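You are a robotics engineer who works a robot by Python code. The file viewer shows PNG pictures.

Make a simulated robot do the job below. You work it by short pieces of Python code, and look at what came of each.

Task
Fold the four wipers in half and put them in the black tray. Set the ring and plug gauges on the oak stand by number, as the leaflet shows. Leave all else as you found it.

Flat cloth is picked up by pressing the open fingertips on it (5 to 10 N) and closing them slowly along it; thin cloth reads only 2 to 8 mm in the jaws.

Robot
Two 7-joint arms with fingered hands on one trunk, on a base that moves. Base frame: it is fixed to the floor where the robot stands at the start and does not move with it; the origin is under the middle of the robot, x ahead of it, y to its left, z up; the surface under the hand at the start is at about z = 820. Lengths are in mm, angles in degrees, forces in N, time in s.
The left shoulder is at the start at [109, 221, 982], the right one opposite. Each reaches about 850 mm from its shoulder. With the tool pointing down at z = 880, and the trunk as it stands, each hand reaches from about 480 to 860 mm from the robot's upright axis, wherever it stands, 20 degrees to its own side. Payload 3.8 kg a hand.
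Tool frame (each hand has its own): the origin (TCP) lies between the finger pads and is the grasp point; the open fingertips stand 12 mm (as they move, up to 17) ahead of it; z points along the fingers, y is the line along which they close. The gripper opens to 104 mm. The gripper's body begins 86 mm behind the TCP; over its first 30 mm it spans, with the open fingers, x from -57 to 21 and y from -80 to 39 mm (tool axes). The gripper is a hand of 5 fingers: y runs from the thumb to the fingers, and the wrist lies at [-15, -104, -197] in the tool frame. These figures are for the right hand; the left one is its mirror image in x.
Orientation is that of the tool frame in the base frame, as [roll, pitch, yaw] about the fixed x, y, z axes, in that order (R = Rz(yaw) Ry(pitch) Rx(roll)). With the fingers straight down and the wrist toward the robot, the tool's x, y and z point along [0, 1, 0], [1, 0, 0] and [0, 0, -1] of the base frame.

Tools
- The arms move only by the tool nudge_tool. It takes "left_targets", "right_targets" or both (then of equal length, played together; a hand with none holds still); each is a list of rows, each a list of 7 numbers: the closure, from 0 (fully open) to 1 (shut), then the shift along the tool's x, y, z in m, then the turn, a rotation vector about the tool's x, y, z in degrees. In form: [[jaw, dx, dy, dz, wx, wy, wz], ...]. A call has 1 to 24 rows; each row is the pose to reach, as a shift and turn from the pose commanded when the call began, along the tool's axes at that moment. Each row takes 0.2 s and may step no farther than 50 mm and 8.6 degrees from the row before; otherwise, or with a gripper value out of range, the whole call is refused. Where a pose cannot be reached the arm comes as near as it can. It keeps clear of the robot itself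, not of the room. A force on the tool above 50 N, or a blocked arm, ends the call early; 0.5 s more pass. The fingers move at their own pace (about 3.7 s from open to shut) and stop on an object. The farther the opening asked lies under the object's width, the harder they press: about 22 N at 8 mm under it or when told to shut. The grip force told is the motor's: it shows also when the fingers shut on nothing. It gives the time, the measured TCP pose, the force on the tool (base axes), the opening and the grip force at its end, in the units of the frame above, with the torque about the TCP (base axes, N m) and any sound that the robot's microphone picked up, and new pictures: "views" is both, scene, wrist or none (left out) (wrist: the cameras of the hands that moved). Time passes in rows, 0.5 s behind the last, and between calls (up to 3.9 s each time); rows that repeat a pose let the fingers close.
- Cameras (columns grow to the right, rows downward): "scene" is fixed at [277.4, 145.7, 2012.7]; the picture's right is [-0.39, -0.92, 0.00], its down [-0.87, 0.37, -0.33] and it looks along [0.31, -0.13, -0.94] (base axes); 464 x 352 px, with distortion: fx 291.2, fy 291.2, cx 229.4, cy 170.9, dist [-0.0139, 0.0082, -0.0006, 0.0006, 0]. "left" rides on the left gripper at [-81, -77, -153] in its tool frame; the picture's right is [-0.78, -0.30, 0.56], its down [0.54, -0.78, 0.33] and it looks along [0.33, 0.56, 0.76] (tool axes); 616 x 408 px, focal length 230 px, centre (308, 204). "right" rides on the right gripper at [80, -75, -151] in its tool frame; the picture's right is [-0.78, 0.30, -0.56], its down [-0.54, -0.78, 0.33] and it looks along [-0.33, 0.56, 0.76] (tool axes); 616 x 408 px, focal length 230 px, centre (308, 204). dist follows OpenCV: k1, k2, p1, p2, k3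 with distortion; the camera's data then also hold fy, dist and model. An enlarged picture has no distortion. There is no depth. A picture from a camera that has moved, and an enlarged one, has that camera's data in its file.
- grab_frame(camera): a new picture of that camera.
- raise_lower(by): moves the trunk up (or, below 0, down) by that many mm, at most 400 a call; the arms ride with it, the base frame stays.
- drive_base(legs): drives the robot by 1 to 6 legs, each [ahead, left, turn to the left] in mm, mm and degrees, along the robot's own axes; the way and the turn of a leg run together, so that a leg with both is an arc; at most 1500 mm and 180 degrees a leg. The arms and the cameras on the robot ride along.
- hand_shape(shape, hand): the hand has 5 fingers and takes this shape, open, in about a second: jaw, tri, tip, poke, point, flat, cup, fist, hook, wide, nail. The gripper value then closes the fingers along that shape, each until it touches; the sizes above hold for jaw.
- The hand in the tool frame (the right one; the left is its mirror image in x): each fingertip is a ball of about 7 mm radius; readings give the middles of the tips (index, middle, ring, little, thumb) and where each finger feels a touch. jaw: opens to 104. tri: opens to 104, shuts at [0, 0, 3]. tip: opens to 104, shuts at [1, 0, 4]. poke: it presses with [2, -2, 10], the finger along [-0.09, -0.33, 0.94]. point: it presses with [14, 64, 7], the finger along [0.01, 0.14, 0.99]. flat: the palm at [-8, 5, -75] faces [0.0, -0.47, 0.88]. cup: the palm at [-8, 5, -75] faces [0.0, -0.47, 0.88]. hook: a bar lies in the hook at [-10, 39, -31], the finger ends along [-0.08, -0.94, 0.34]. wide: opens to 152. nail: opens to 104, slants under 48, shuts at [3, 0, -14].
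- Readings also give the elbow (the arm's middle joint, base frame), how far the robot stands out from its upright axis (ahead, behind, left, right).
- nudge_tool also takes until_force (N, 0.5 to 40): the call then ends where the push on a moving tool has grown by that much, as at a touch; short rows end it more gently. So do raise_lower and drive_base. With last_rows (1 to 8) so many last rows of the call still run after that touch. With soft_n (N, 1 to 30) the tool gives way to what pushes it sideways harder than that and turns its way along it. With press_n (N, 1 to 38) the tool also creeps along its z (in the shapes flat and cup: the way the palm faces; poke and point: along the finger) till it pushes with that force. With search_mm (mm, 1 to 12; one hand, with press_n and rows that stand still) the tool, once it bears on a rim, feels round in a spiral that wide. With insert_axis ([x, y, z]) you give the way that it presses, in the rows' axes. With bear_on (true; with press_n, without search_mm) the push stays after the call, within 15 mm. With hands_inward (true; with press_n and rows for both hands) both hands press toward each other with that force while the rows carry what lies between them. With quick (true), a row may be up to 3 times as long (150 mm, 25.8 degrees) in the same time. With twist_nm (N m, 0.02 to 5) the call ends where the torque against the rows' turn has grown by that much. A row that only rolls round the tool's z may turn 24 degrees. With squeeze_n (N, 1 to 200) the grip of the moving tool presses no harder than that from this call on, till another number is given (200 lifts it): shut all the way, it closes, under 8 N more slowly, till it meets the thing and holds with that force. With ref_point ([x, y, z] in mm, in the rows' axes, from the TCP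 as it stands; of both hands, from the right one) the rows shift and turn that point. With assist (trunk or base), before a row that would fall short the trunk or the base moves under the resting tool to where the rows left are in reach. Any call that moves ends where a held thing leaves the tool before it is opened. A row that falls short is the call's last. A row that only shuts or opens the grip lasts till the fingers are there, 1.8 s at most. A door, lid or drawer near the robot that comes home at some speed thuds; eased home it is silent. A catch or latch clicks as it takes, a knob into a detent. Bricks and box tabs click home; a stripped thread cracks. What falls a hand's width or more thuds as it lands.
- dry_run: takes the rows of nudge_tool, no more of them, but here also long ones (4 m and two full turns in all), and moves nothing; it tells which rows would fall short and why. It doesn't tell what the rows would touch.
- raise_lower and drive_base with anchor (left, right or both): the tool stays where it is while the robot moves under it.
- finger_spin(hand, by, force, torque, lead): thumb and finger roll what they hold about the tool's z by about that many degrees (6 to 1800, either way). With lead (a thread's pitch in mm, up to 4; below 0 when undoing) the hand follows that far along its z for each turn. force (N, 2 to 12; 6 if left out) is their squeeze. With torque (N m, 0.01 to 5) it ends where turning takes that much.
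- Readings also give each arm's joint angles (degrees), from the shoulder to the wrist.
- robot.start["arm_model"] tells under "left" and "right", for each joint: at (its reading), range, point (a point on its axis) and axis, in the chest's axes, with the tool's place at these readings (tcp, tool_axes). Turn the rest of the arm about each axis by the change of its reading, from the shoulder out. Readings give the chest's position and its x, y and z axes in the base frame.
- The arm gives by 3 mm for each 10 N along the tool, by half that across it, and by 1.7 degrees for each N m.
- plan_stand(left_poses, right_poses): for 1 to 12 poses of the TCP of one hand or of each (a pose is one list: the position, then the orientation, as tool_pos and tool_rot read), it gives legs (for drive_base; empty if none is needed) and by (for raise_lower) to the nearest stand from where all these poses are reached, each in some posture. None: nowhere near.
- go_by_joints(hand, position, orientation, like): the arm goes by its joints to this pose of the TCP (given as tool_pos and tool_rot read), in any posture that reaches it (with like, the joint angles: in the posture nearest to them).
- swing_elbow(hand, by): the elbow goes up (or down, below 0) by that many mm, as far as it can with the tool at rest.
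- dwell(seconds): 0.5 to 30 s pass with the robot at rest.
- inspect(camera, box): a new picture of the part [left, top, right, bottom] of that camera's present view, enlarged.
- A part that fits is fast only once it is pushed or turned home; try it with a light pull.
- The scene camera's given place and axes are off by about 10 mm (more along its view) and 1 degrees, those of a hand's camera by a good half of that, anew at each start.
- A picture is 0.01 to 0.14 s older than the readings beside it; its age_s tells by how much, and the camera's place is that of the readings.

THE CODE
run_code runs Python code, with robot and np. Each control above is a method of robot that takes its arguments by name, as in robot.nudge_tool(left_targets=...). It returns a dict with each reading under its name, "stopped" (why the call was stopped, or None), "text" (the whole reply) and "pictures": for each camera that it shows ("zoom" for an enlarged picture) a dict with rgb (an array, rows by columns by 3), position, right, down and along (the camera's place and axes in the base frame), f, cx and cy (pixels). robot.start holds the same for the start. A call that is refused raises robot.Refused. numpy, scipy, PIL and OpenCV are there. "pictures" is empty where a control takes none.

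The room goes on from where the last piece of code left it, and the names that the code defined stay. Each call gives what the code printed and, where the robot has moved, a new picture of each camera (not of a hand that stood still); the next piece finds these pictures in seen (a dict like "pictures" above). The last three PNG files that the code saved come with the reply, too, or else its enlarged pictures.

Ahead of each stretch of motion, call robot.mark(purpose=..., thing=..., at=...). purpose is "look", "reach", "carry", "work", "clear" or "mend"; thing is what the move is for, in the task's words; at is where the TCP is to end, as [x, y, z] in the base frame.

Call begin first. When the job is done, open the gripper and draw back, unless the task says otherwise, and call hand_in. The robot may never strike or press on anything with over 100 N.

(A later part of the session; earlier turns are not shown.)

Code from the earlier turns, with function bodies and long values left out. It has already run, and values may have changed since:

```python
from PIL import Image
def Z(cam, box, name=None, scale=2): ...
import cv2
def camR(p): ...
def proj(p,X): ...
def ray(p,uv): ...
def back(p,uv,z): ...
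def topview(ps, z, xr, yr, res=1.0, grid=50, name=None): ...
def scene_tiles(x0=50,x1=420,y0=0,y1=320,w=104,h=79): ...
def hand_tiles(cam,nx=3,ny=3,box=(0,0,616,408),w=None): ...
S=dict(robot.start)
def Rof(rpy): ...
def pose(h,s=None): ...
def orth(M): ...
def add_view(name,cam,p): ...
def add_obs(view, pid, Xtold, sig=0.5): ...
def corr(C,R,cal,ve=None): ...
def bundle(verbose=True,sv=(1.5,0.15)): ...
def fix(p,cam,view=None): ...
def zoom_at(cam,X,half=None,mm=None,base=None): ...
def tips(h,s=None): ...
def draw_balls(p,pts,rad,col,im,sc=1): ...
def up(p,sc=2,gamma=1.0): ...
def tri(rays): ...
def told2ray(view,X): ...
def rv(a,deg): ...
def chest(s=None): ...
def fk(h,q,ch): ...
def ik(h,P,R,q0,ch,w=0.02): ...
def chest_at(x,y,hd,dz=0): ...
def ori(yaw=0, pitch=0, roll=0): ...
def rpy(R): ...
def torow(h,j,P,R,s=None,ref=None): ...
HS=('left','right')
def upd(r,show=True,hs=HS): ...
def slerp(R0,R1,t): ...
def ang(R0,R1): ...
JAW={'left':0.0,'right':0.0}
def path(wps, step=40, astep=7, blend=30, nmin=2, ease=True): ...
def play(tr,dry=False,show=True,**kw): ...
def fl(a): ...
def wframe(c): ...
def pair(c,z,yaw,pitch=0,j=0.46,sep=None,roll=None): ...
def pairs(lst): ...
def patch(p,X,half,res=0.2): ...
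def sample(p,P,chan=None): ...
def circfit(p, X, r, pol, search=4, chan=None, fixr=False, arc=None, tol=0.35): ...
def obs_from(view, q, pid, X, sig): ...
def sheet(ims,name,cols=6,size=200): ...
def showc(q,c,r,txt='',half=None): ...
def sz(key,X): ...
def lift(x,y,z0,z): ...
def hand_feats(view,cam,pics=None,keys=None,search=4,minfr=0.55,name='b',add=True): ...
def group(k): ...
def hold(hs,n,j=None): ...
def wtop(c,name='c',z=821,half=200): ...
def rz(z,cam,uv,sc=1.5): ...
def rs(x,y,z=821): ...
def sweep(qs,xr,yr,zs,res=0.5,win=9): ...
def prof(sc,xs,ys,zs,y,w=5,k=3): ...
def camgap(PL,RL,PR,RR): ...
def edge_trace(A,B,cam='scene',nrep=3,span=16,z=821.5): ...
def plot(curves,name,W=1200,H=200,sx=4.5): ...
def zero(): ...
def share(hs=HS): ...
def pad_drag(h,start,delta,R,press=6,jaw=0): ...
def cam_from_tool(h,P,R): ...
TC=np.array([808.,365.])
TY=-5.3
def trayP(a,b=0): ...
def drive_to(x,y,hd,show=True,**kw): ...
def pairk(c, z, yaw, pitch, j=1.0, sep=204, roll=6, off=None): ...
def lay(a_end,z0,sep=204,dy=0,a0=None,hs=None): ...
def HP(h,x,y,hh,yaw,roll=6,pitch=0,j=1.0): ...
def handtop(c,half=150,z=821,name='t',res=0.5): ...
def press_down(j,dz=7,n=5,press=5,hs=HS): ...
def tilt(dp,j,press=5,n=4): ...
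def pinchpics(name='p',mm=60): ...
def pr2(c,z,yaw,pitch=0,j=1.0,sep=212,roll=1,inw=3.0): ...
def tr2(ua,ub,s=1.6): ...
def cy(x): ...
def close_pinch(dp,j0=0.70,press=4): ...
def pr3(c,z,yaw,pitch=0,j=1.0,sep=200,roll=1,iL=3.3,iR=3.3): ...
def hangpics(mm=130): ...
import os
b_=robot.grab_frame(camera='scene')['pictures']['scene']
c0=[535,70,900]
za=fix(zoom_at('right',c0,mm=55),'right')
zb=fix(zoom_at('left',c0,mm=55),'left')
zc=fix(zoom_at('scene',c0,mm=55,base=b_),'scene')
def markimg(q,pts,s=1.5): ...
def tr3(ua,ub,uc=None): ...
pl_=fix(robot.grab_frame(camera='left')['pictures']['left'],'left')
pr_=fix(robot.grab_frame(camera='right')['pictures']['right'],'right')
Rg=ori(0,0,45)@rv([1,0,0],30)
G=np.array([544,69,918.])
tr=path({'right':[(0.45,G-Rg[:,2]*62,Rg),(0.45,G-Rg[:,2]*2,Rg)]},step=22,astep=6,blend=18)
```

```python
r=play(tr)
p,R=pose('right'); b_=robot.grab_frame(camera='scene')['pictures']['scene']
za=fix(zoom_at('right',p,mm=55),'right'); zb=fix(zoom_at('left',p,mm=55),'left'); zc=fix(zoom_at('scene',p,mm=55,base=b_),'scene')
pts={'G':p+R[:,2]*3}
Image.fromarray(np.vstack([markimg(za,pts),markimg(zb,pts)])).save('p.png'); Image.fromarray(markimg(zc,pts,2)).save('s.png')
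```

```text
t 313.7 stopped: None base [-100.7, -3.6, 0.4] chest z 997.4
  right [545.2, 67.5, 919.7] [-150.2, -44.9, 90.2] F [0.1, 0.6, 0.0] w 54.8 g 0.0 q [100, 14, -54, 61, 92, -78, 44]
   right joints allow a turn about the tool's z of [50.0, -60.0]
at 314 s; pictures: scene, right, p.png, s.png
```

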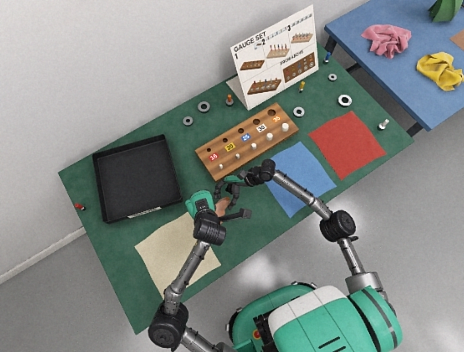

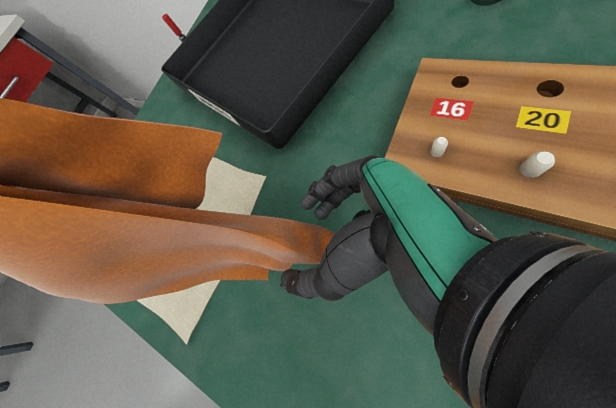

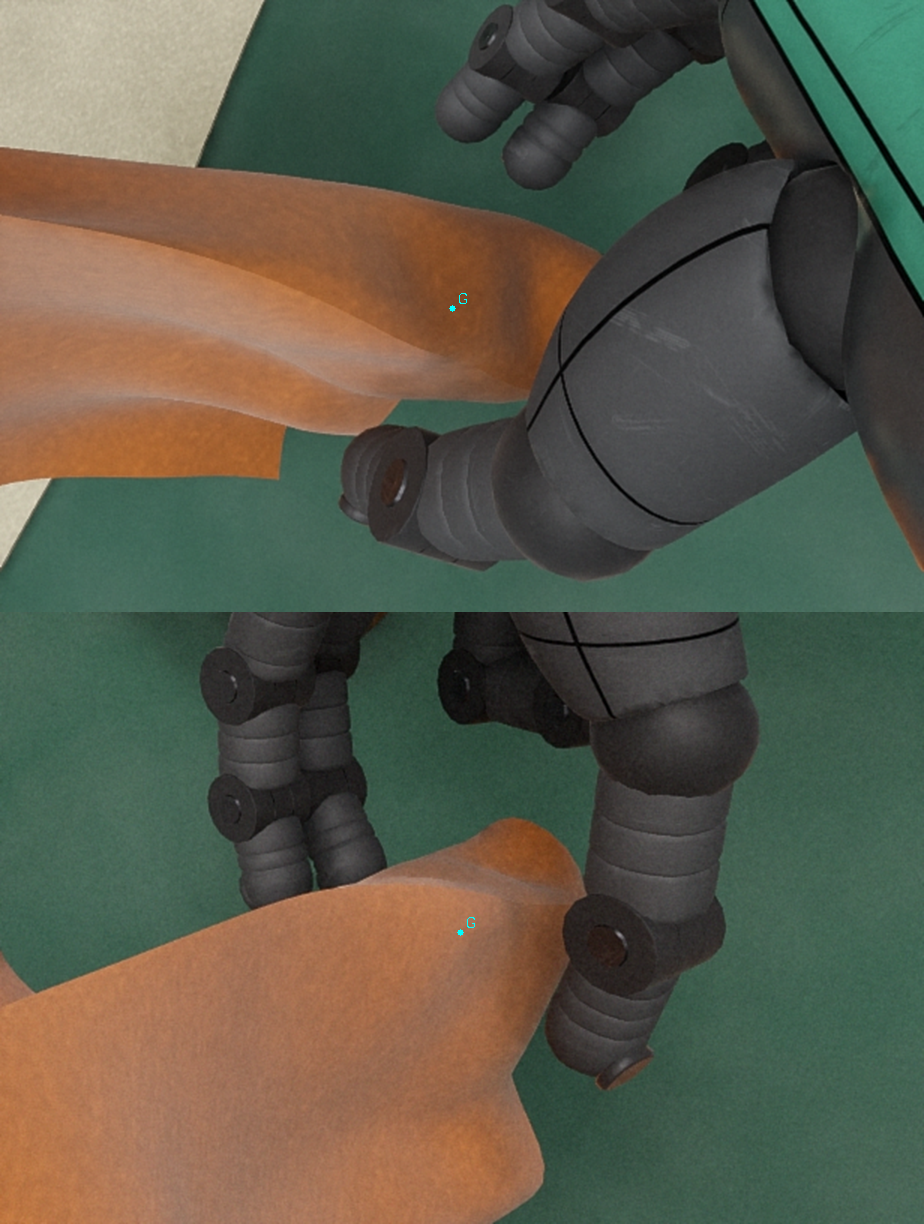

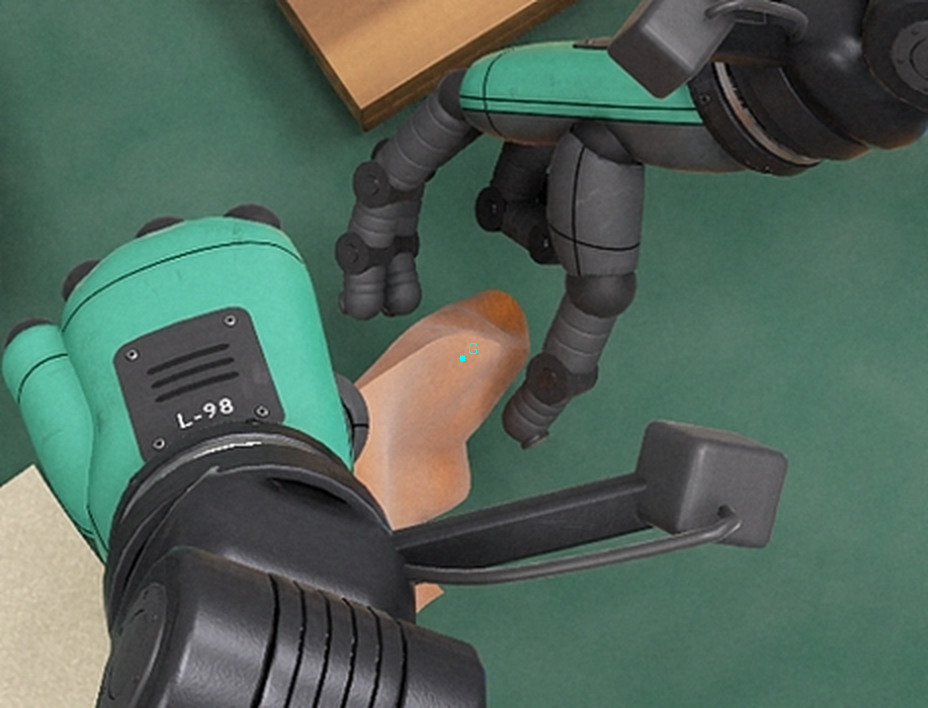

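```python
rows=[[0.5,0,0.001,0.003,0,0,0],[0.55,0,0.002,0.005,0,0,0],[1.0,0,0.002,0.005,0,0,0]]+[[1.0,0,0.002,0.005,0,0,0]]*7
r=upd(robot.nudge_tool(right_targets=rows),True,['right']); JAW['right']=1.0; print(S['right_fingertips'])
p,R=pose('right'); b_=robot.grab_frame(camera='scene')['pictures']['scene']
za=fix(zoom_at('right',p,mm=55),'right'); zb=fix(zoom_at('left',p,mm=55),'left'); zc=fix(zoom_at('scene',p,mm=55,base=b_),'scene')
Image.fromarray(np.vstack([markimg(za,{}),markimg(zb,{})])).save('p.png'); Image.fromarray(markimg(zc,{},2)).save('s.png')
```

```text
t 318.3 stopped: None base [-100.7, -3.6, 0.4] chest z 997.3
  right [544.8, 71.0, 915.7] [-150.2, -45.0, 90.2] F [0.2, 0.3, 0.1] w 0.0 g 21.9 q [100, 14, -54, 61, 92, -77, 44]
   left_mean force [0.23, 0.17, -0.5]
   right_mean force [0.26, 0.25, 0.04]
   right joints allow a turn about the tool's z of [50.0, -60.0]
[[9.0, 3.3, 4.0], [-6.4, 6.5, 5.8], [-25.6, -4.5, -65.8], [-37.8, -5.6, -70.3], [0.8, -7.9, 4.2]]
at 320 s; pictures: scene, right, p.png, s.png
```

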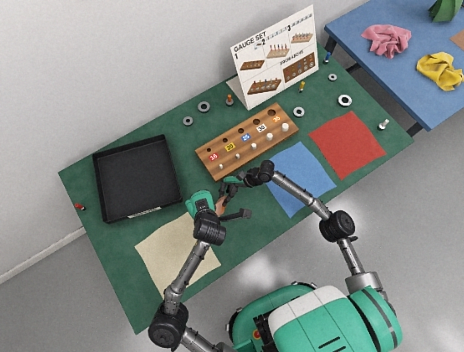

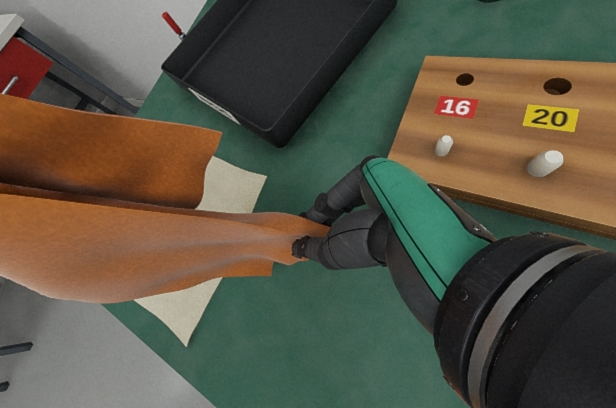

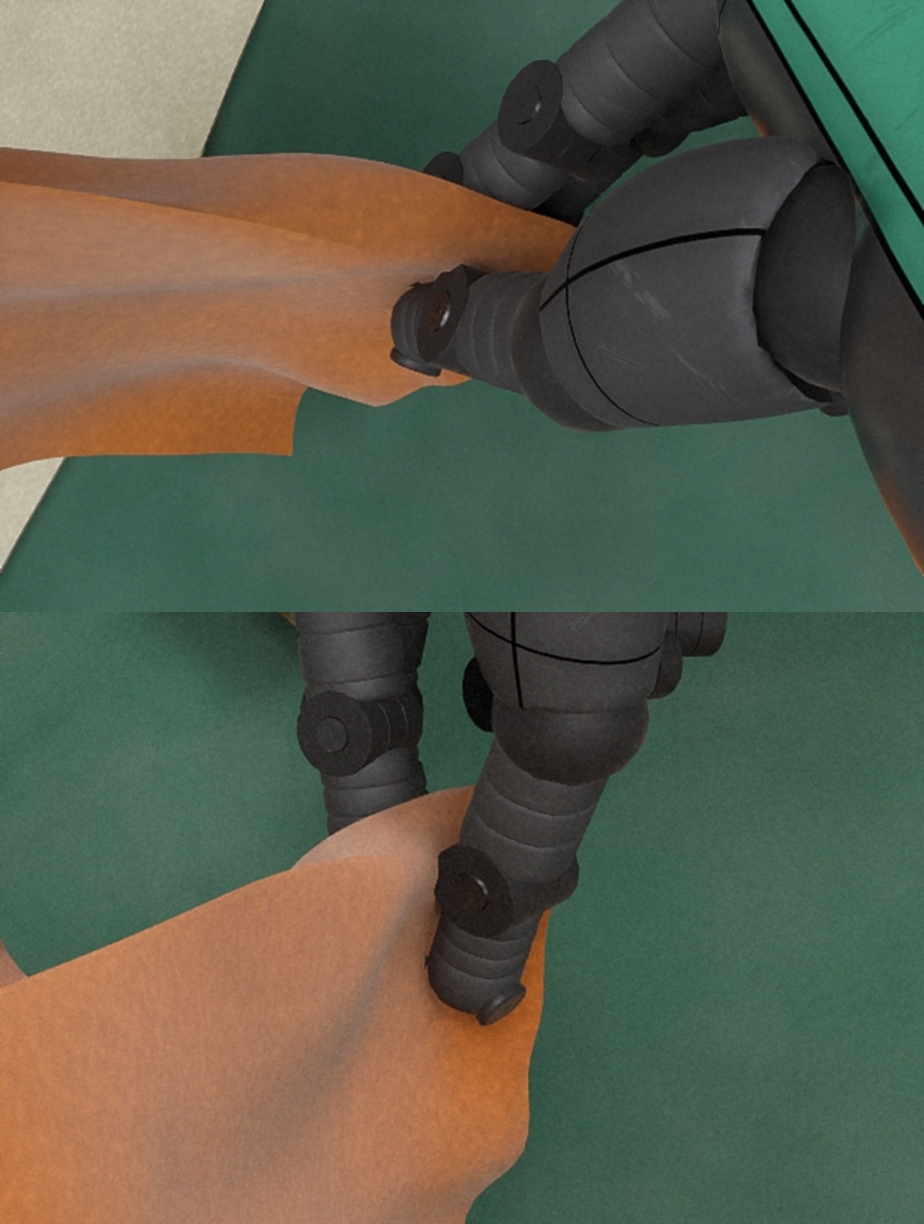

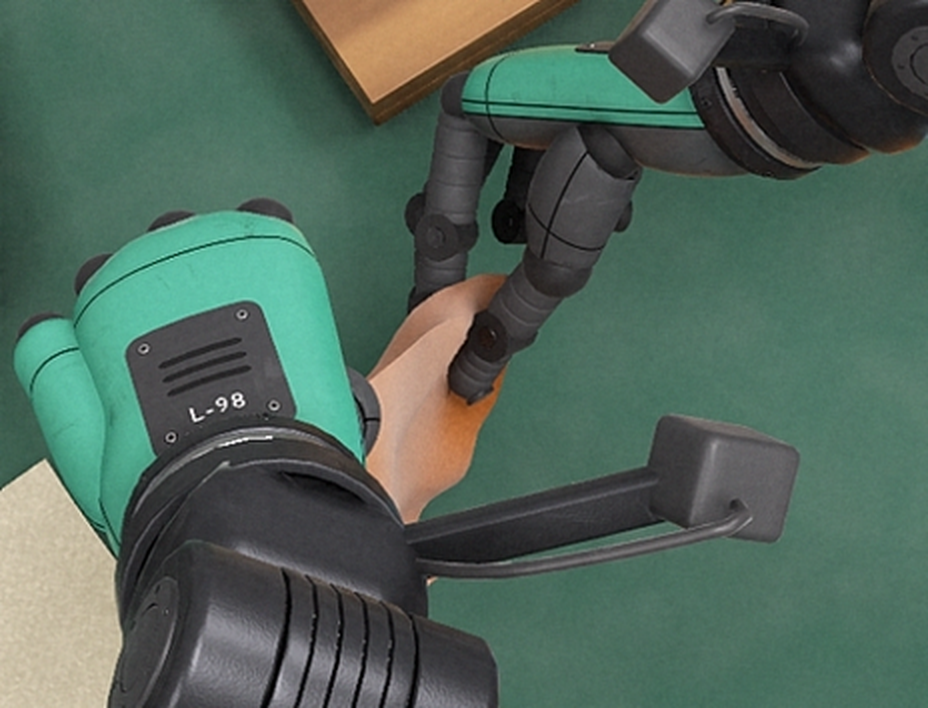

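```python
robot.mark(purpose='carry',thing='orange wiper',at=[494,-54,998])
pl,Rl=pose('left'); pr,Rr=pose('right')
K=dict(sep=196,roll=3,iL=4,iR=5)
E=pr3((503,44),1005,-4.9,0,**K); EL,ER=E['left'][1]+[0,0,5],E['right'][1]-[0,0,7]
d0=(pr-pl); d1=ER-EL; c0=(pl+pr)/2; c1=(EL+ER)/2
wp={'left':[],'right':[]}
for t in np.linspace(0,1,7)[1:]:
    d=(1-t)*d0/np.linalg.norm(d0)+t*d1/np.linalg.norm(d1); d=d/np.linalg.norm(d)*196; c=(1-t)*c0+t*c1
    wp['left'].append((1.0,c-d/2,slerp(Rl,E['left'][2],t))); wp['right'].append((1.0,c+d/2,slerp(Rr,E['right'][2],t)))
tr=path(wp,step=22,astep=5.5,blend=5)
gaps=[round(camgap(a[1],a[2],b[1],b[2])) for a,b in zip(tr['left'],tr['right'])]
print(len(tr['left']),gaps,[round(np.linalg.norm(a[1]-b[1])) for a,b in zip(tr['left'],tr['right'])])
play(tr,dry=True)
```

```text
12 [169, 157, 142, 127, 111, 95, 79, 63, 48, 35, 26, 22] [196, 196, 195, 195, 195, 196, 195, 195, 195, 195, 196, 196]
['every row is in reach']
at 320 s; pictures: scene
```

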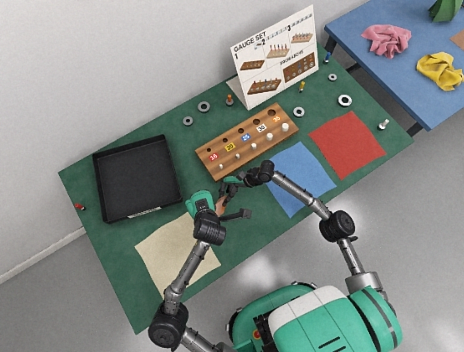

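```python
r=play(tr); print(S['right_fingertips'],S['left_fingertips'])
za,zb=hangpics(mm=120)
```

```text
t 327.7 stopped: None base [-100.7, -3.6, 0.4] chest z 996.2
  left [510.8, 140.8, 1010.6] [-180.0, 2.9, 80.9] F [0.0, 0.5, -0.4] w 0.0 g 22.1 q [119, 43, -63, 95, 76, -92, 41]
  right [494.2, -52.9, 997.9] [-179.7, -2.9, 90.2] F [0.5, 0.4, 0.0] w 0.0 g 21.5 q [122, 30, -68, 96, 70, -98, 62]
   left joints allow a turn about the tool's z of [100.0, -110.0]
   right joints allow a turn about the tool's z of [100.0, -130.0]
[[9.6, 2.1, 4.0], [-6.4, 6.5, 5.8], [-25.8, -4.2, -66.1], [-37.8, -5.6, -70.3], [0.0, -7.3, 3.3]] [[-10.0, 8.4, 4.5], [13.9, 5.0, 3.0], [25.9, -5.4, -66.3], [36.5, -6.4, -69.9], [1.8, 0.8, 2.8]]
at 328 s; pictures: scene, right, left, p.png, s.png
```

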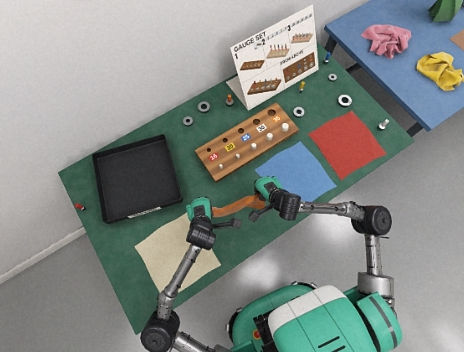

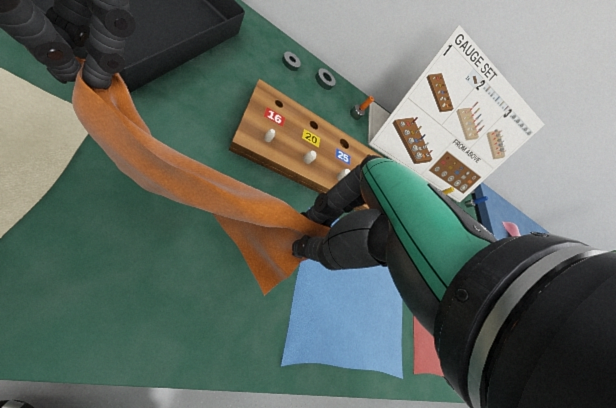

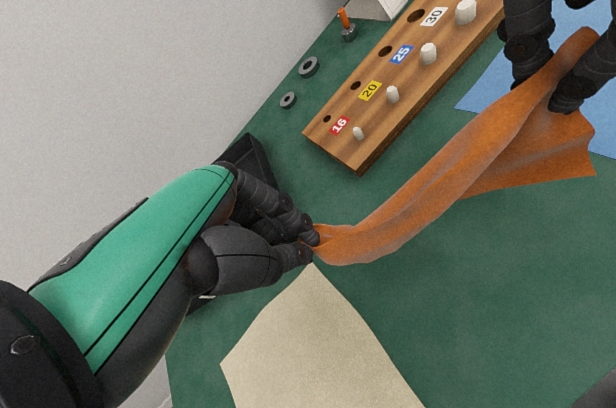

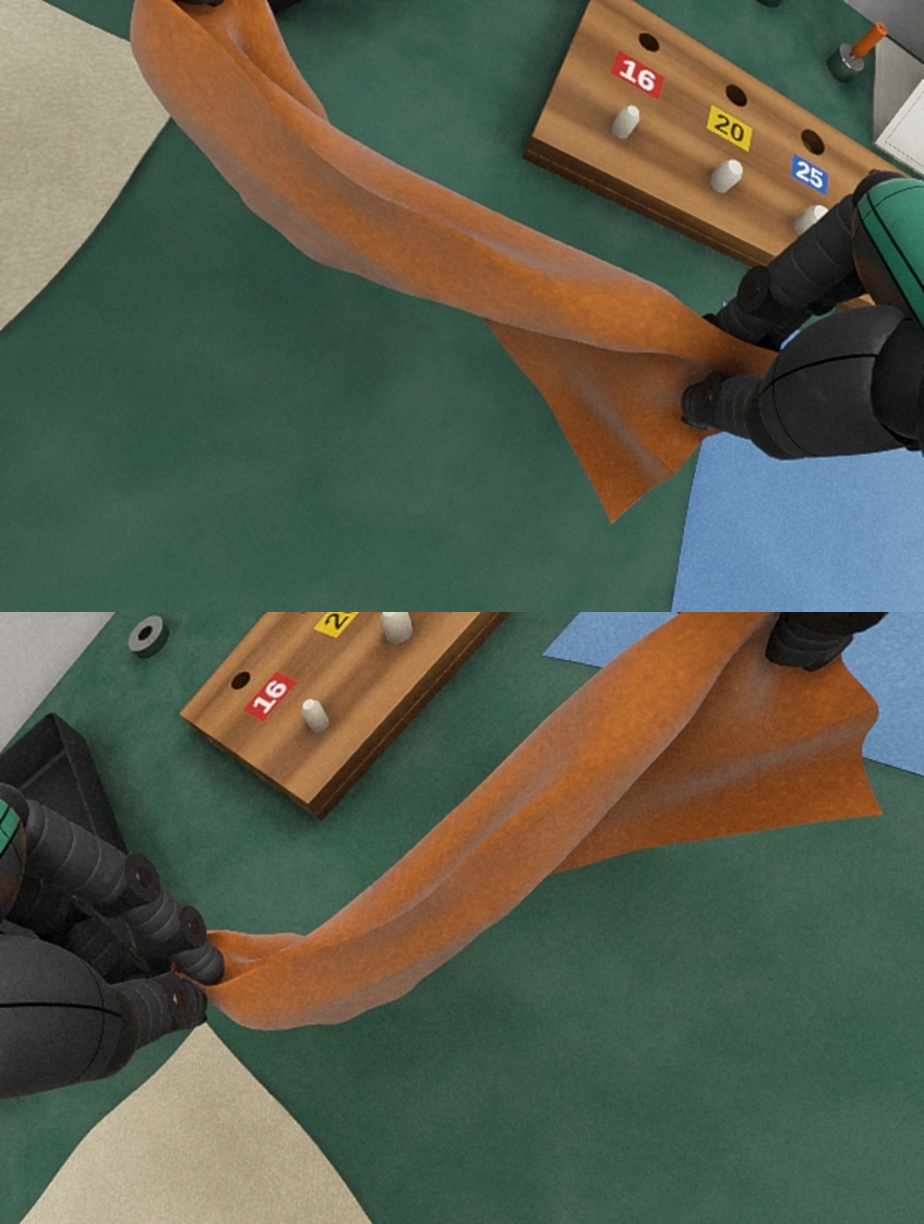

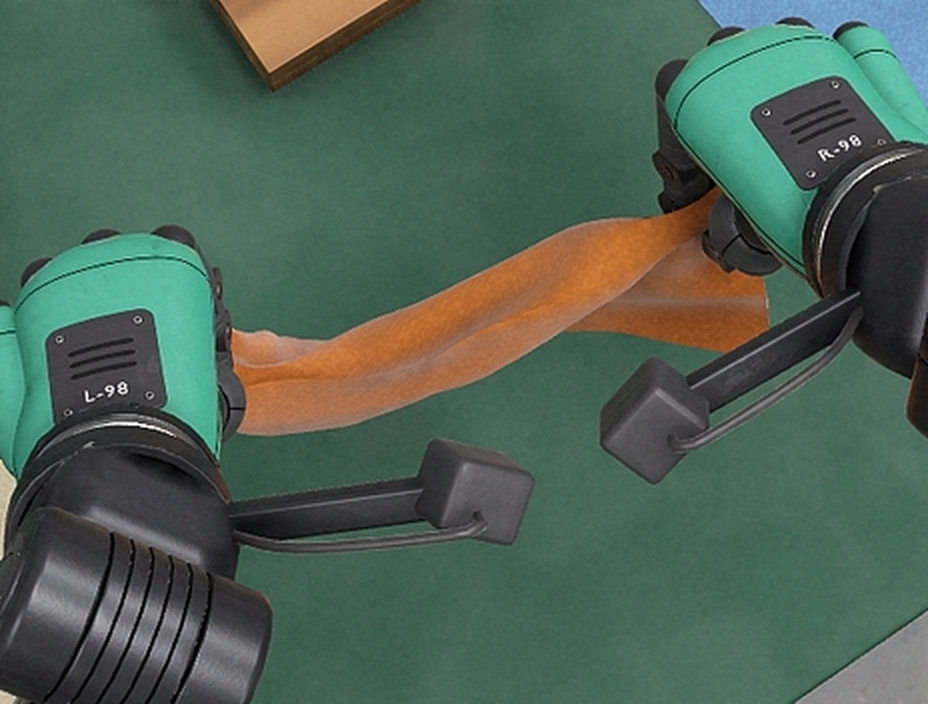

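```python
ch=chest_at(15,335,0)
for a_,pit in [(5,0),(25,8),(50,15),(50,20),(70,25),(85,28),(85,32),(100,35),(100,40),(115,42)]:
    T=pr3(trayP(a_),848,TY,pit,sep=204,roll=3,iL=4,iR=5); out=[]
    for h in HS:
        q,e1,e2=ik(h,T[h][1],T[h][2],np.array(S[h+'_joint angles']),ch); out.append((q.round().astype(int).tolist(),round(e1,1),round(e2,1)))
    print(a_,pit,out)
```

```text
5 0 [([110, 15, -71, 39, 69, -64, 15], np.float64(0.0), np.float64(0.0)), ([111, 11, -76, 46, 61, -68, 37], np.float64(0.0), np.float64(0.0))]
25 8 [([108, 18, -72, 44, 65, -56, 18], np.float64(0.0), np.float64(0.0)), ([110, 14, -78, 51, 56, -61, 42], np.float64(0.0), np.float64(0.0))]
50 15 [([106, 17, -72, 42, 63, -47, 18], np.float64(0.0), np.float64(0.0)), ([109, 14, -80, 50, 51, -53, 45], np.float64(0.0), np.float64(0.0))]
50 20 [([104, 22, -73, 51, 58, -43, 25], np.float64(0.0), np.float64(0.0)), ([108, 17, -81, 57, 44, -51, 53], np.float64(0.0), np.float64(0.0))]
70 25 [([104, 20, -73, 46, 56, -36, 25], np.float64(0.0), np.float64(0.0)), ([107, 16, -83, 53, 39, -45, 56], np.float64(0.0), np.float64(0.0))]
85 28 [([104, 17, -74, 41, 56, -31, 24], np.float64(0.0), np.float64(0.0)), ([106, 14, -83, 49, 36, -41, 57], np.float64(0.0), np.float64(0.0))]
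85 32 [([101, 20, -73, 46, 48, -28, 31], np.float64(0.0), np.float64(0.0)), ([105, 16, -83, 53, 28, -40, 64], np.float64(0.0), np.float64(0.0))]
100 35 [([102, 16, -74, 39, 49, -22, 29], np.float64(0.0), np.float64(0.0)), ([104, 14, -84, 48, 23, -36, 67], np.float64(0.0), np.float64(0.0))]
100 40 [([97, 18, -68, 44, 33, -19, 38], np.float64(0.0), np.float64(0.0)), ([102, 15, -83, 52, 11, -35, 76], np.float64(0.0), np.float64(0.0))]
115 42 [([98, 13, -68, 34, 37, -13, 33], np.float64(0.0), np.float64(0.0)), ([102, 12, -83, 45, 8, -31, 78], np.float64(0.0), np.float64(0.0))]
at 328 s; pictures: none, as the robot has not moved
```

```python
robot.mark(purpose='carry',thing='orange wiper',at=[610,285,998])
r=drive_to(15,335,0)
b_=robot.grab_frame(camera='scene')['pictures']['scene']; _=wtop((760,365),'c',half=230,z=864)
def tloc(P): return (rv([0,0,1],-TY)@np.array([P[0]-TC[0],P[1]-TC[1],0]))[:2]
for h in HS: print(h,tloc(pose(h)[0]))
```

```text
t 330.8 stopped: None base [18.0, 330.1, -0.2] chest z 996.2
  left [629.2, 471.0, 1009.9] [-179.9, 3.1, 80.4] F [0.0, 0.2, -0.3] w 0.0 g 22.2 q [119, 43, -63, 95, 76, -92, 41]
  right [610.6, 277.2, 997.9] [-179.7, -2.9, 89.6] F [0.4, 0.5, 0.3] w 0.0 g 21.9 q [122, 30, -68, 96, 70, -98, 62]
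left [-187.8   89. ]
right [-188.4 -105.7]
at 332 s; pictures: scene, right, left, c.png
```

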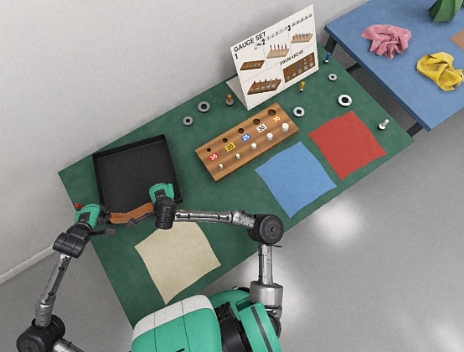

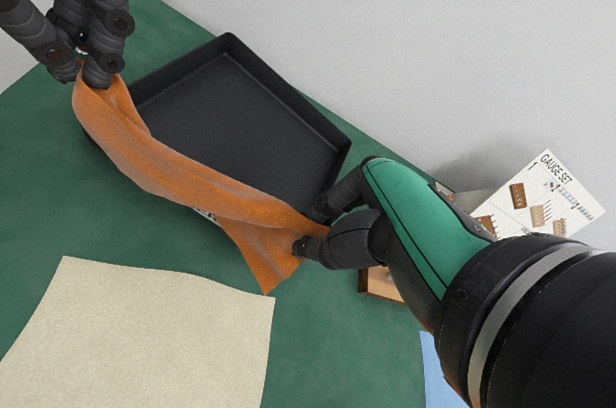

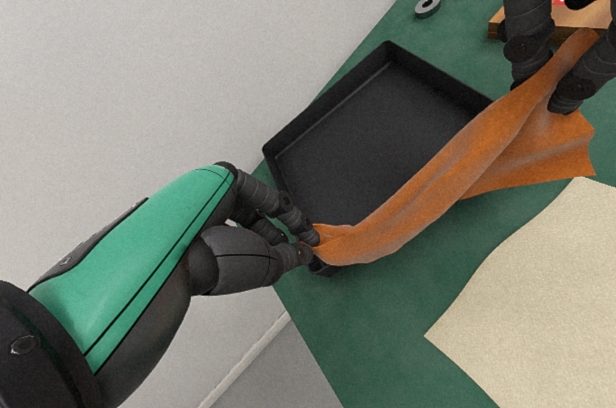

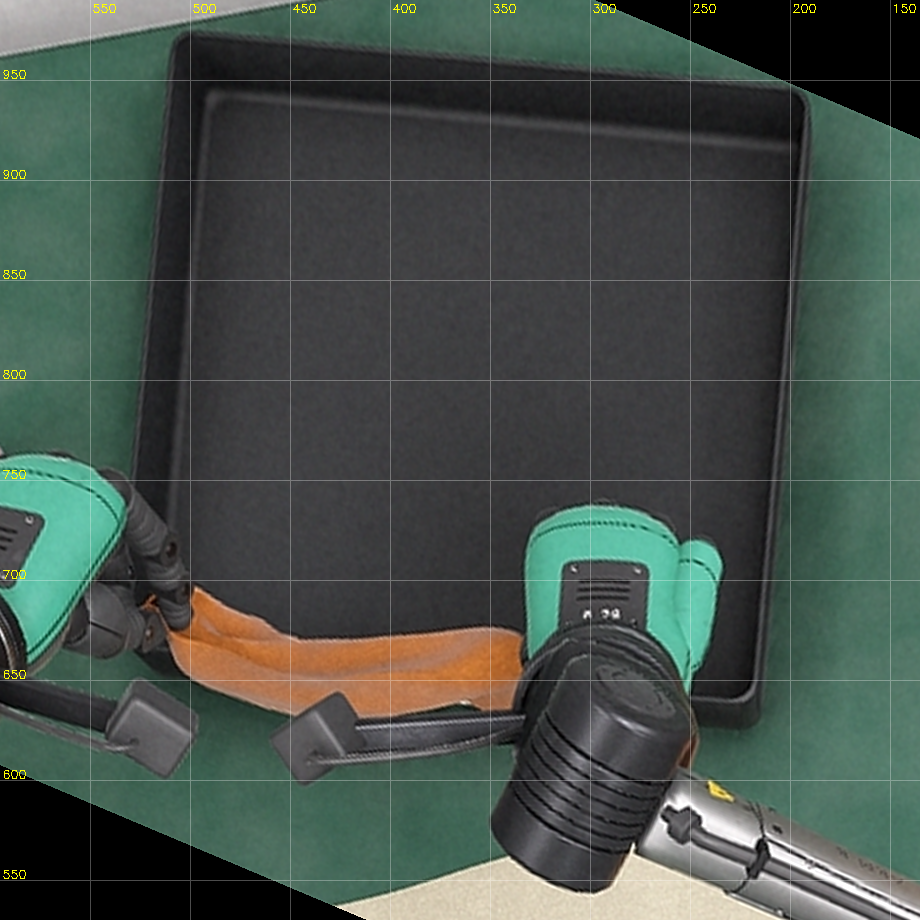

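```python
def layrows(pts,sep,b0=0,offR=0,offL=0,**K):
    # pts: (a,z,pitch,slope) ; slope = angle of the trailing cloth below the horizontal; off = how much deeper that hand grips
    out=[]
    for a_,z_,pit,sl in pts:
        T=pr3(trayP(a_,b0),z_,TY,pit,sep=sep,**K); u=-(rv([0,0,1],TY)@[np.cos(np.radians(sl)),0,np.sin(np.radians(sl))])
        T['right']=(T['right'][0],T['right'][1]+u*offR,T['right'][2]); T['left']=(T['left'][0],T['left'][1]+u*offL,T['left'][2]); out.append(T)
    return pairs(out)
wp=layrows([(-168,962,3,85),(-112,918,8,45),(-50,886,14,25),(20,864,20,12),(76,846,23,0)],203,b0=5,offR=12,roll=3,iL=4,iR=5)
tr=path(wp,step=22,astep=5,blend=20)
robot.mark(purpose='carry',thing='orange wiper',at=[round(a) for a in tr['right'][-1][1]])
gaps=[round(camgap(a[1],a[2],b[1],b[2])) for a,b in zip(tr['left'],tr['right'])]; print(len(gaps),gaps)
play(tr,dry=True)
```

```text
17 [23, 25, 29, 31, 32, 32, 33, 34, 34, 35, 36, 36, 37, 38, 38, 38, 38]
['every row is in reach']
at 332 s; pictures: scene
```

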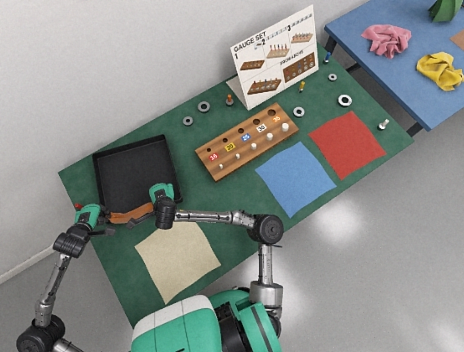

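```python
r=play(tr)
b_=robot.grab_frame(camera='scene')['pictures']['scene']; _=wtop((808,365),'c',half=190,z=826)
handtop((830,365),half=150,z=826); os.remove('_t.png')
```

```text
t 336.3 stopped: None base [17.9, 329.7, -0.3] chest z 996.9
  left [893.1, 463.4, 846.7] [157.2, 2.6, 79.3] F [0.5, 0.0, -0.4] w 0.0 g 22.2 q [103, 17, -68, 40, 58, -38, 17]
  right [862.8, 262.5, 846.3] [157.2, -2.7, 90.8] F [0.4, 0.5, 0.8] w 0.0 g 21.8 q [106, 14, -79, 52, 39, -48, 53]
   left joints allow a turn about the tool's z of [0.0, -50.0]
   right joints allow a turn about the tool's z of [40.0, -30.0]
at 336 s; pictures: scene, right, left, c.png, t.png
```

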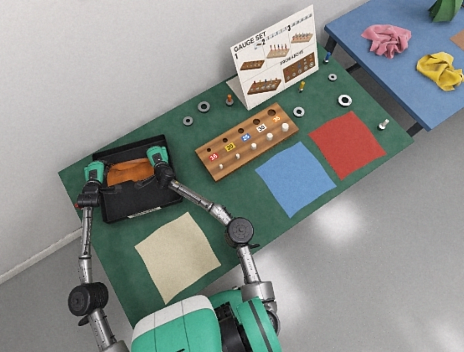

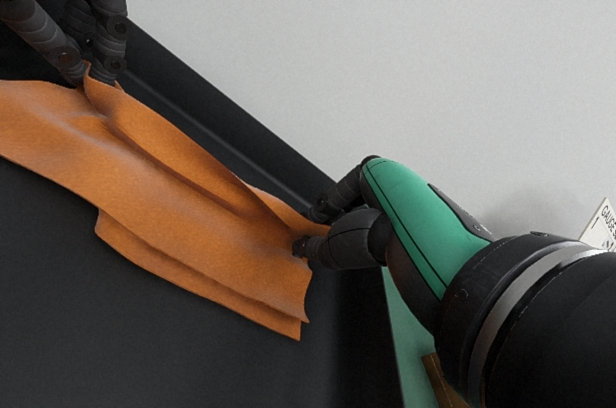

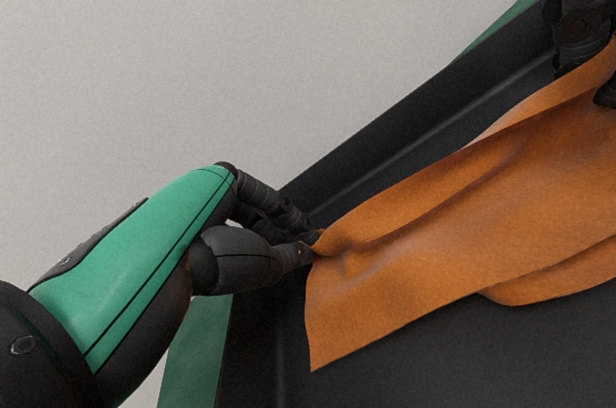

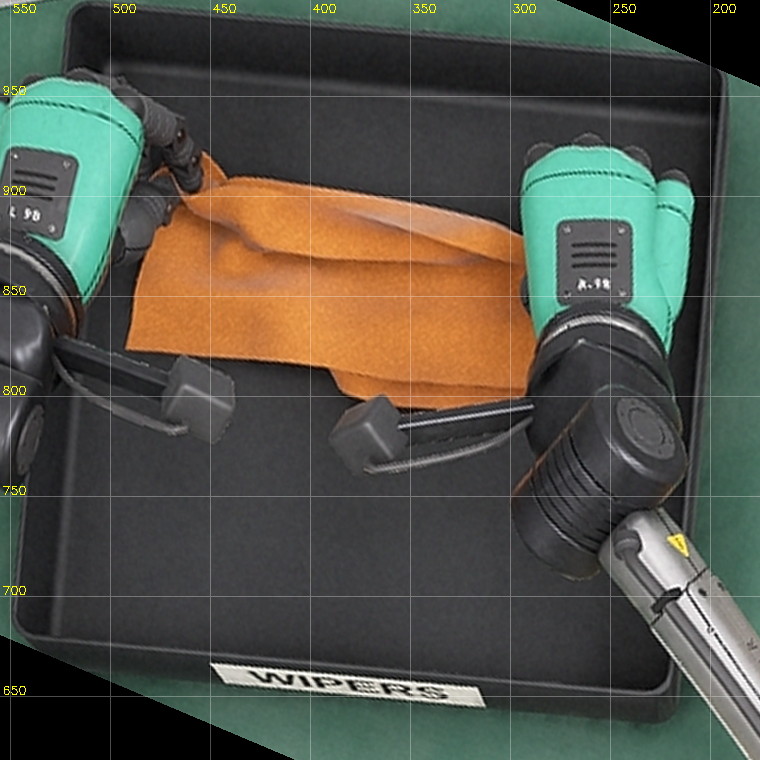

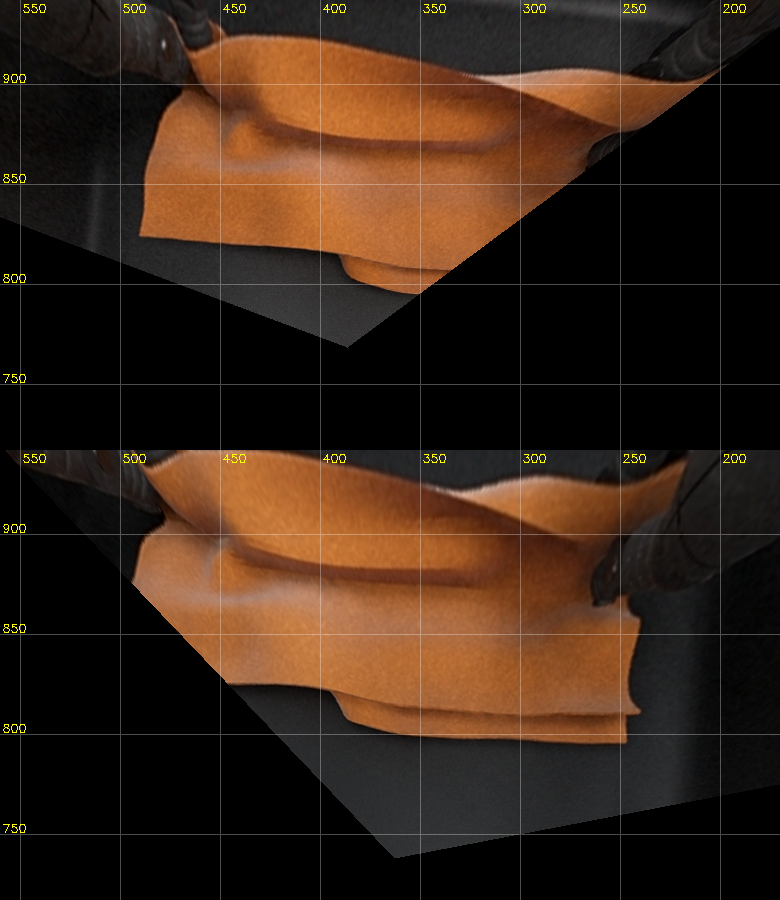

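```python
robot.mark(purpose='mend',thing='orange wiper',at=[720,310,1115])
pl,Rl=pose('left'); pr,Rr=pose('right')
wp={'left':[(0.6,pl-Rl[:,2]*45,Rl),(0.45,np.array([800,490,950.]),ori(-6,12,-18)),(0.45,np.array([722,462,968.]),ori(-3,0,-45))],
    'right':[(1.0,pr+[-6,0,18],Rr),(1.0,np.array([800,285,990.]),ori(0,16,2)),(1.0,np.array([720,310,1115.]),ori(0,8,0))]}
JAW['left']=0.72
tr=path(wp,step=24,astep=6,blend=20)
gaps=[round(camgap(a[1],a[2],b[1],b[2])) for a,b in zip(tr['left'],tr['right'])]; print(len(gaps),gaps)
tr['left']=[(0.72,pl,Rl)]+tr['left']; tr['right']=[(1.0,pr,Rr)]+tr['right']
JAW['left']=1.0
play(tr,dry=True)
```

```text
16 [39, 41, 44, 48, 52, 57, 62, 68, 73, 80, 88, 98, 109, 123, 134, 140]
['every row is in reach']
at 336 s; pictures: scene
```

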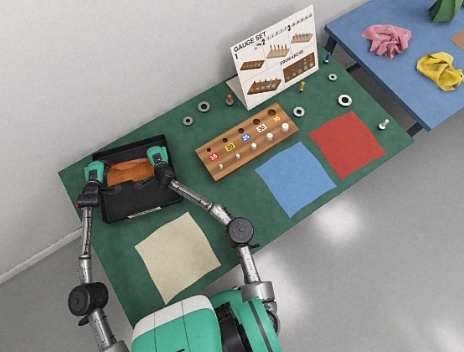

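```python
r=play(tr)
c=[720,330,990]
za=fix(zoom_at('right',c,mm=120),'right'); zb=fix(zoom_at('left',c,mm=150),'left')
Image.fromarray(np.vstack([markimg(za,{}),markimg(zb,{})])).save('p.png')
b_=robot.grab_frame(camera='scene')['pictures']['scene']; zc=fix(zoom_at('scene',c,mm=130,base=b_),'scene'); Image.fromarray(markimg(zc,{},2)).save('s.png')
```

```text
t 340.8 stopped: None base [17.9, 329.7, -0.3] chest z 997.1
  left [722.9, 462.1, 967.6] [179.6, 45.4, 86.9] F [0.2, 0.1, -0.3] w 55.9 g 0.0 q [98, 44, -51, 79, 90, -63, 42]
  right [718.7, 309.5, 1113.8] [171.6, 0.0, 90.0] F [0.7, 0.5, 0.3] w 0.0 g 22.5 q [134, 5, -67, 49, 60, -90, 39]
   left joints allow a turn about the tool's z of [80.0, -90.0]
   right joints allow a turn about the tool's z of [30.0, -50.0]
at 343 s; pictures: scene, right, left, p.png, s.png
```

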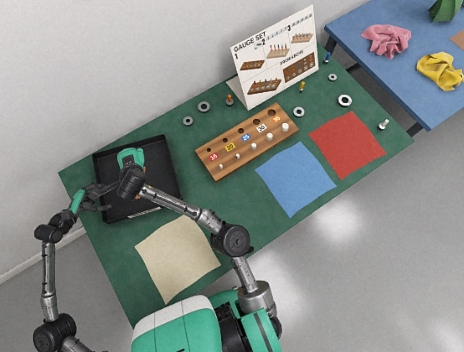

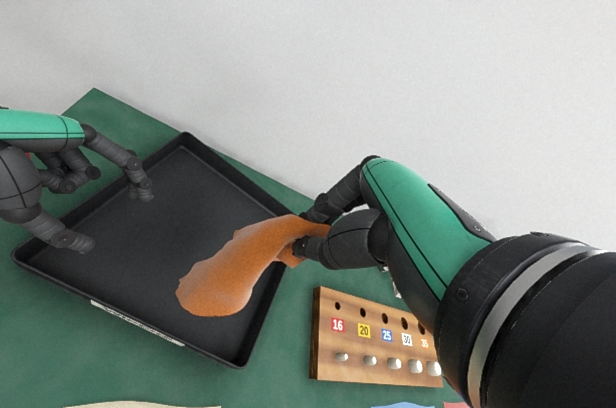

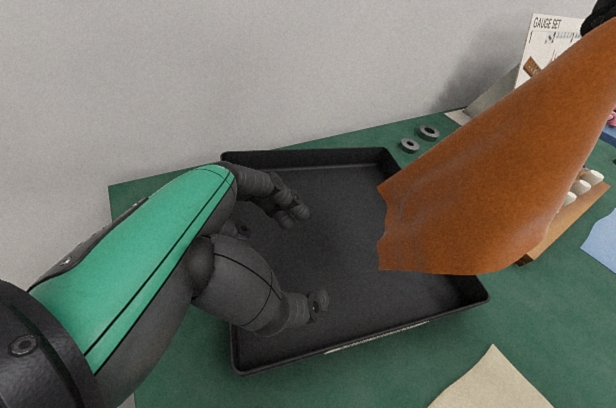

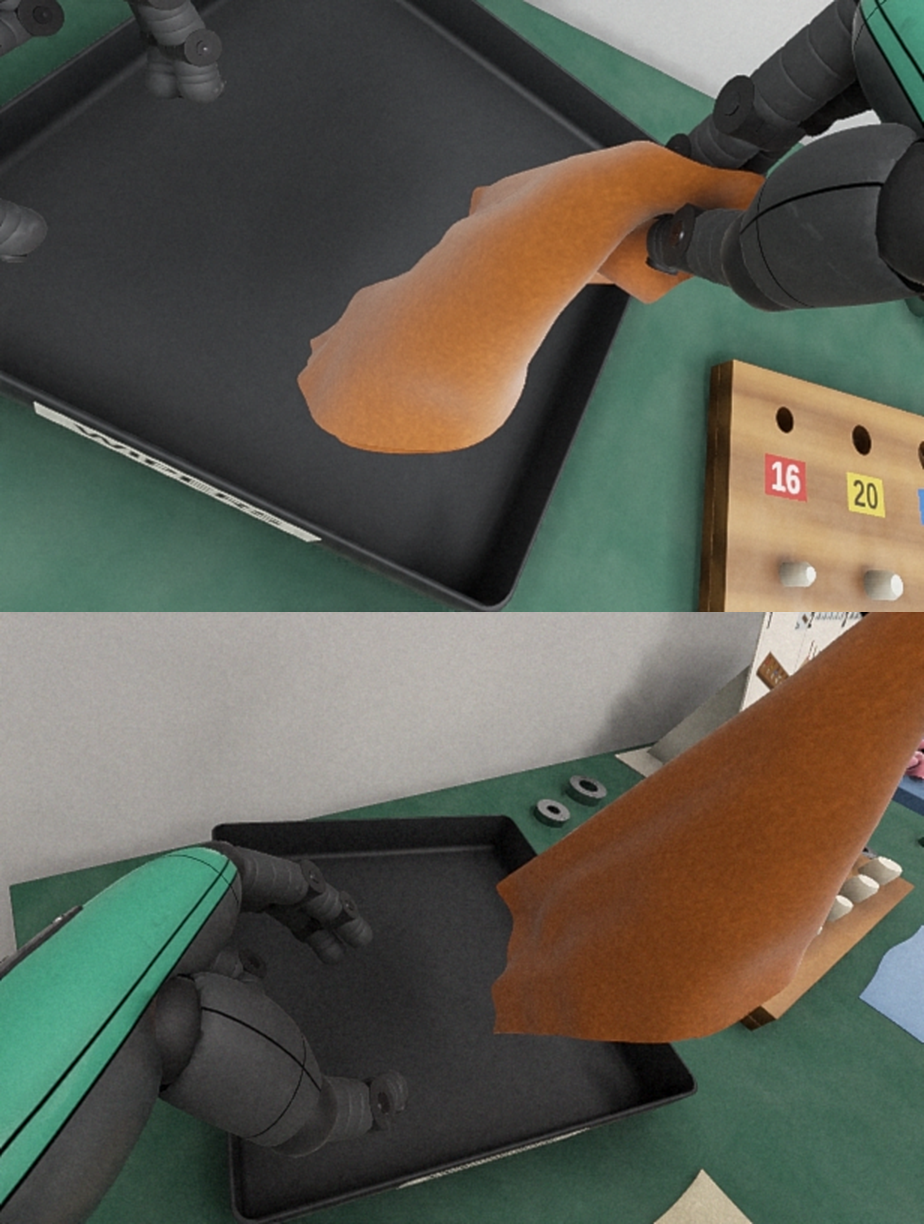

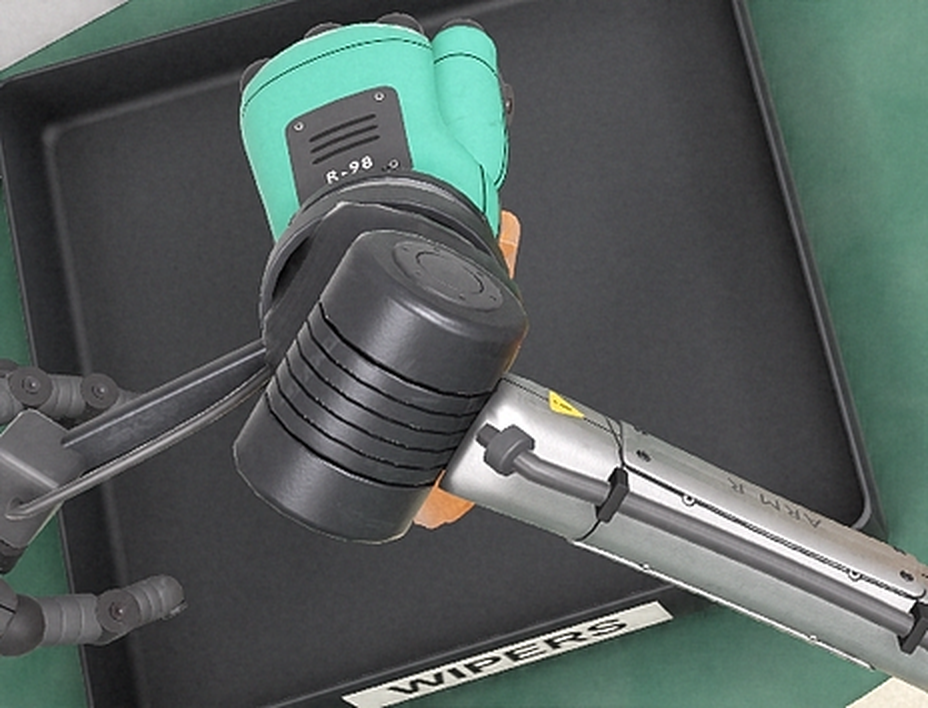

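```python
za=fix(Z('right',[160,200,340,320]),'right'); zb=fix(Z('left',[330,150,540,290]),'left')
Image.fromarray(np.vstack([markimg(za,{}),markimg(zb,{})])).save('p.png')
```

```text
at 345 s; pictures: p.png
```

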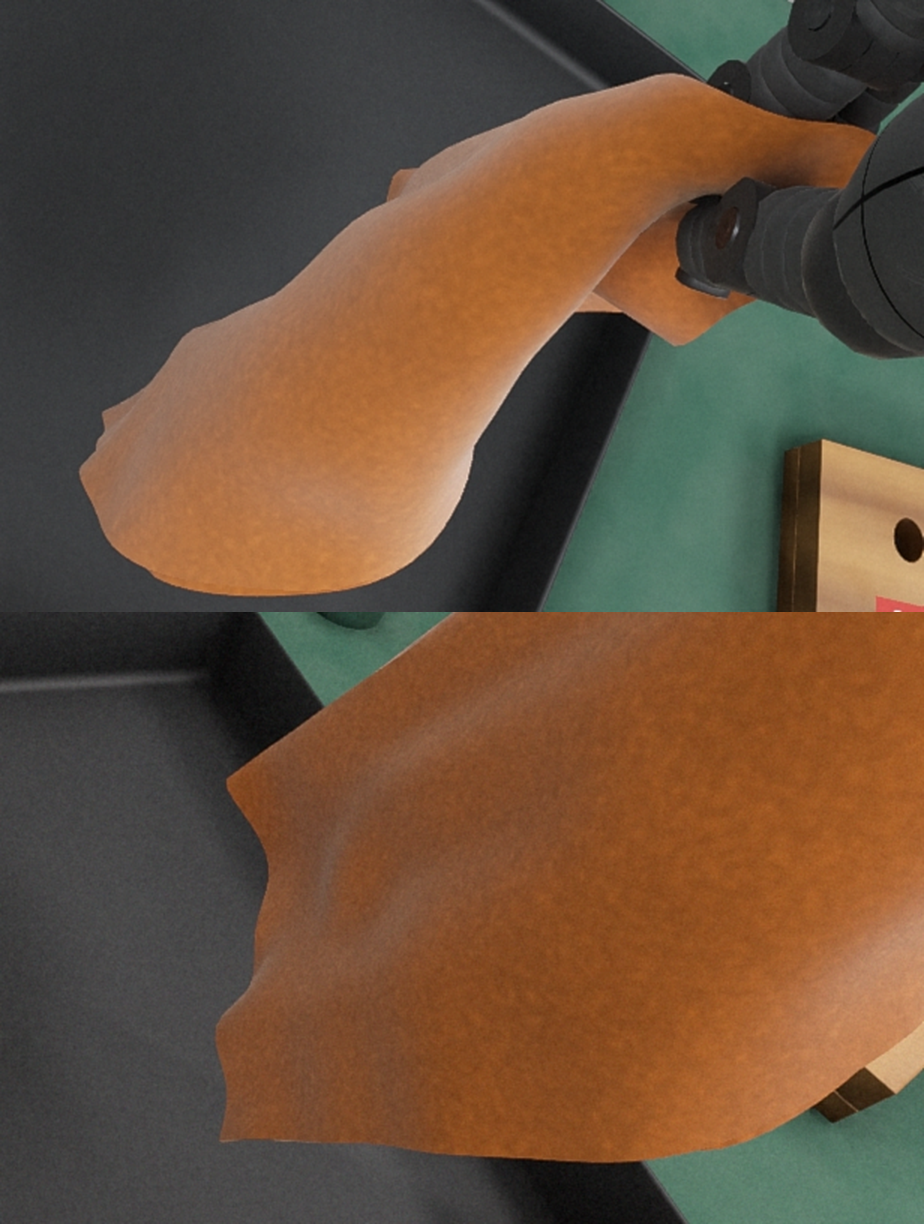

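```python
for nm,ua,ub in [('foldend',(396,172),(228,170)),('c1',(104,413),(221,529)),('c1b',(104,413),(217,420)),('c2',(80,470),(221,529)),('c3',(195,329),(217,420)),('c3b',(195,329),(257,345)),('c4',(275,294),(257,345))]:
    X,e=tr3(ua,ub); print(nm,X.round(1),np.round(e,1))
# epipolar lines of left-image points drawn in the right image
im=markimg(za,{})
for k,ub in enumerate([(228,170),(269,255),(257,345),(217,420),(221,529)]):
    d=ray(zb,np.array(ub)/1.5)
    for t in np.arange(180,380,10):
        X=zb['position']+d*t; u=proj(za,X)*1.5; cv2.circle(im,(int(u[0]),int(u[1])),2,(0,255,255),-1)
        if t%40==0: cv2.putText(im,'%d:%d'%(k,t),(int(u[0])+3,int(u[1])-3),0,0.4,(0,255,255),1)
Image.fromarray(im).save('p.png')
```

```text
foldend [789.7 332.9 937.4] [2.5 2.5]
c1 [707.6 365.8 896.8] [1.6 1.6]
c1b [713.1 369.1 923.1] [10.6 10.6]
c2 [701.5 362.8 890.6] [5.7 5.7]
c3 [732.6 357.6 907.9] [2.8 2.8]
c3b [728.3 361.3 941. ] [4. 4.]
c4 [744.6 345.  922.7] [3.7 3.7]
at 345 s; pictures: p.png
```

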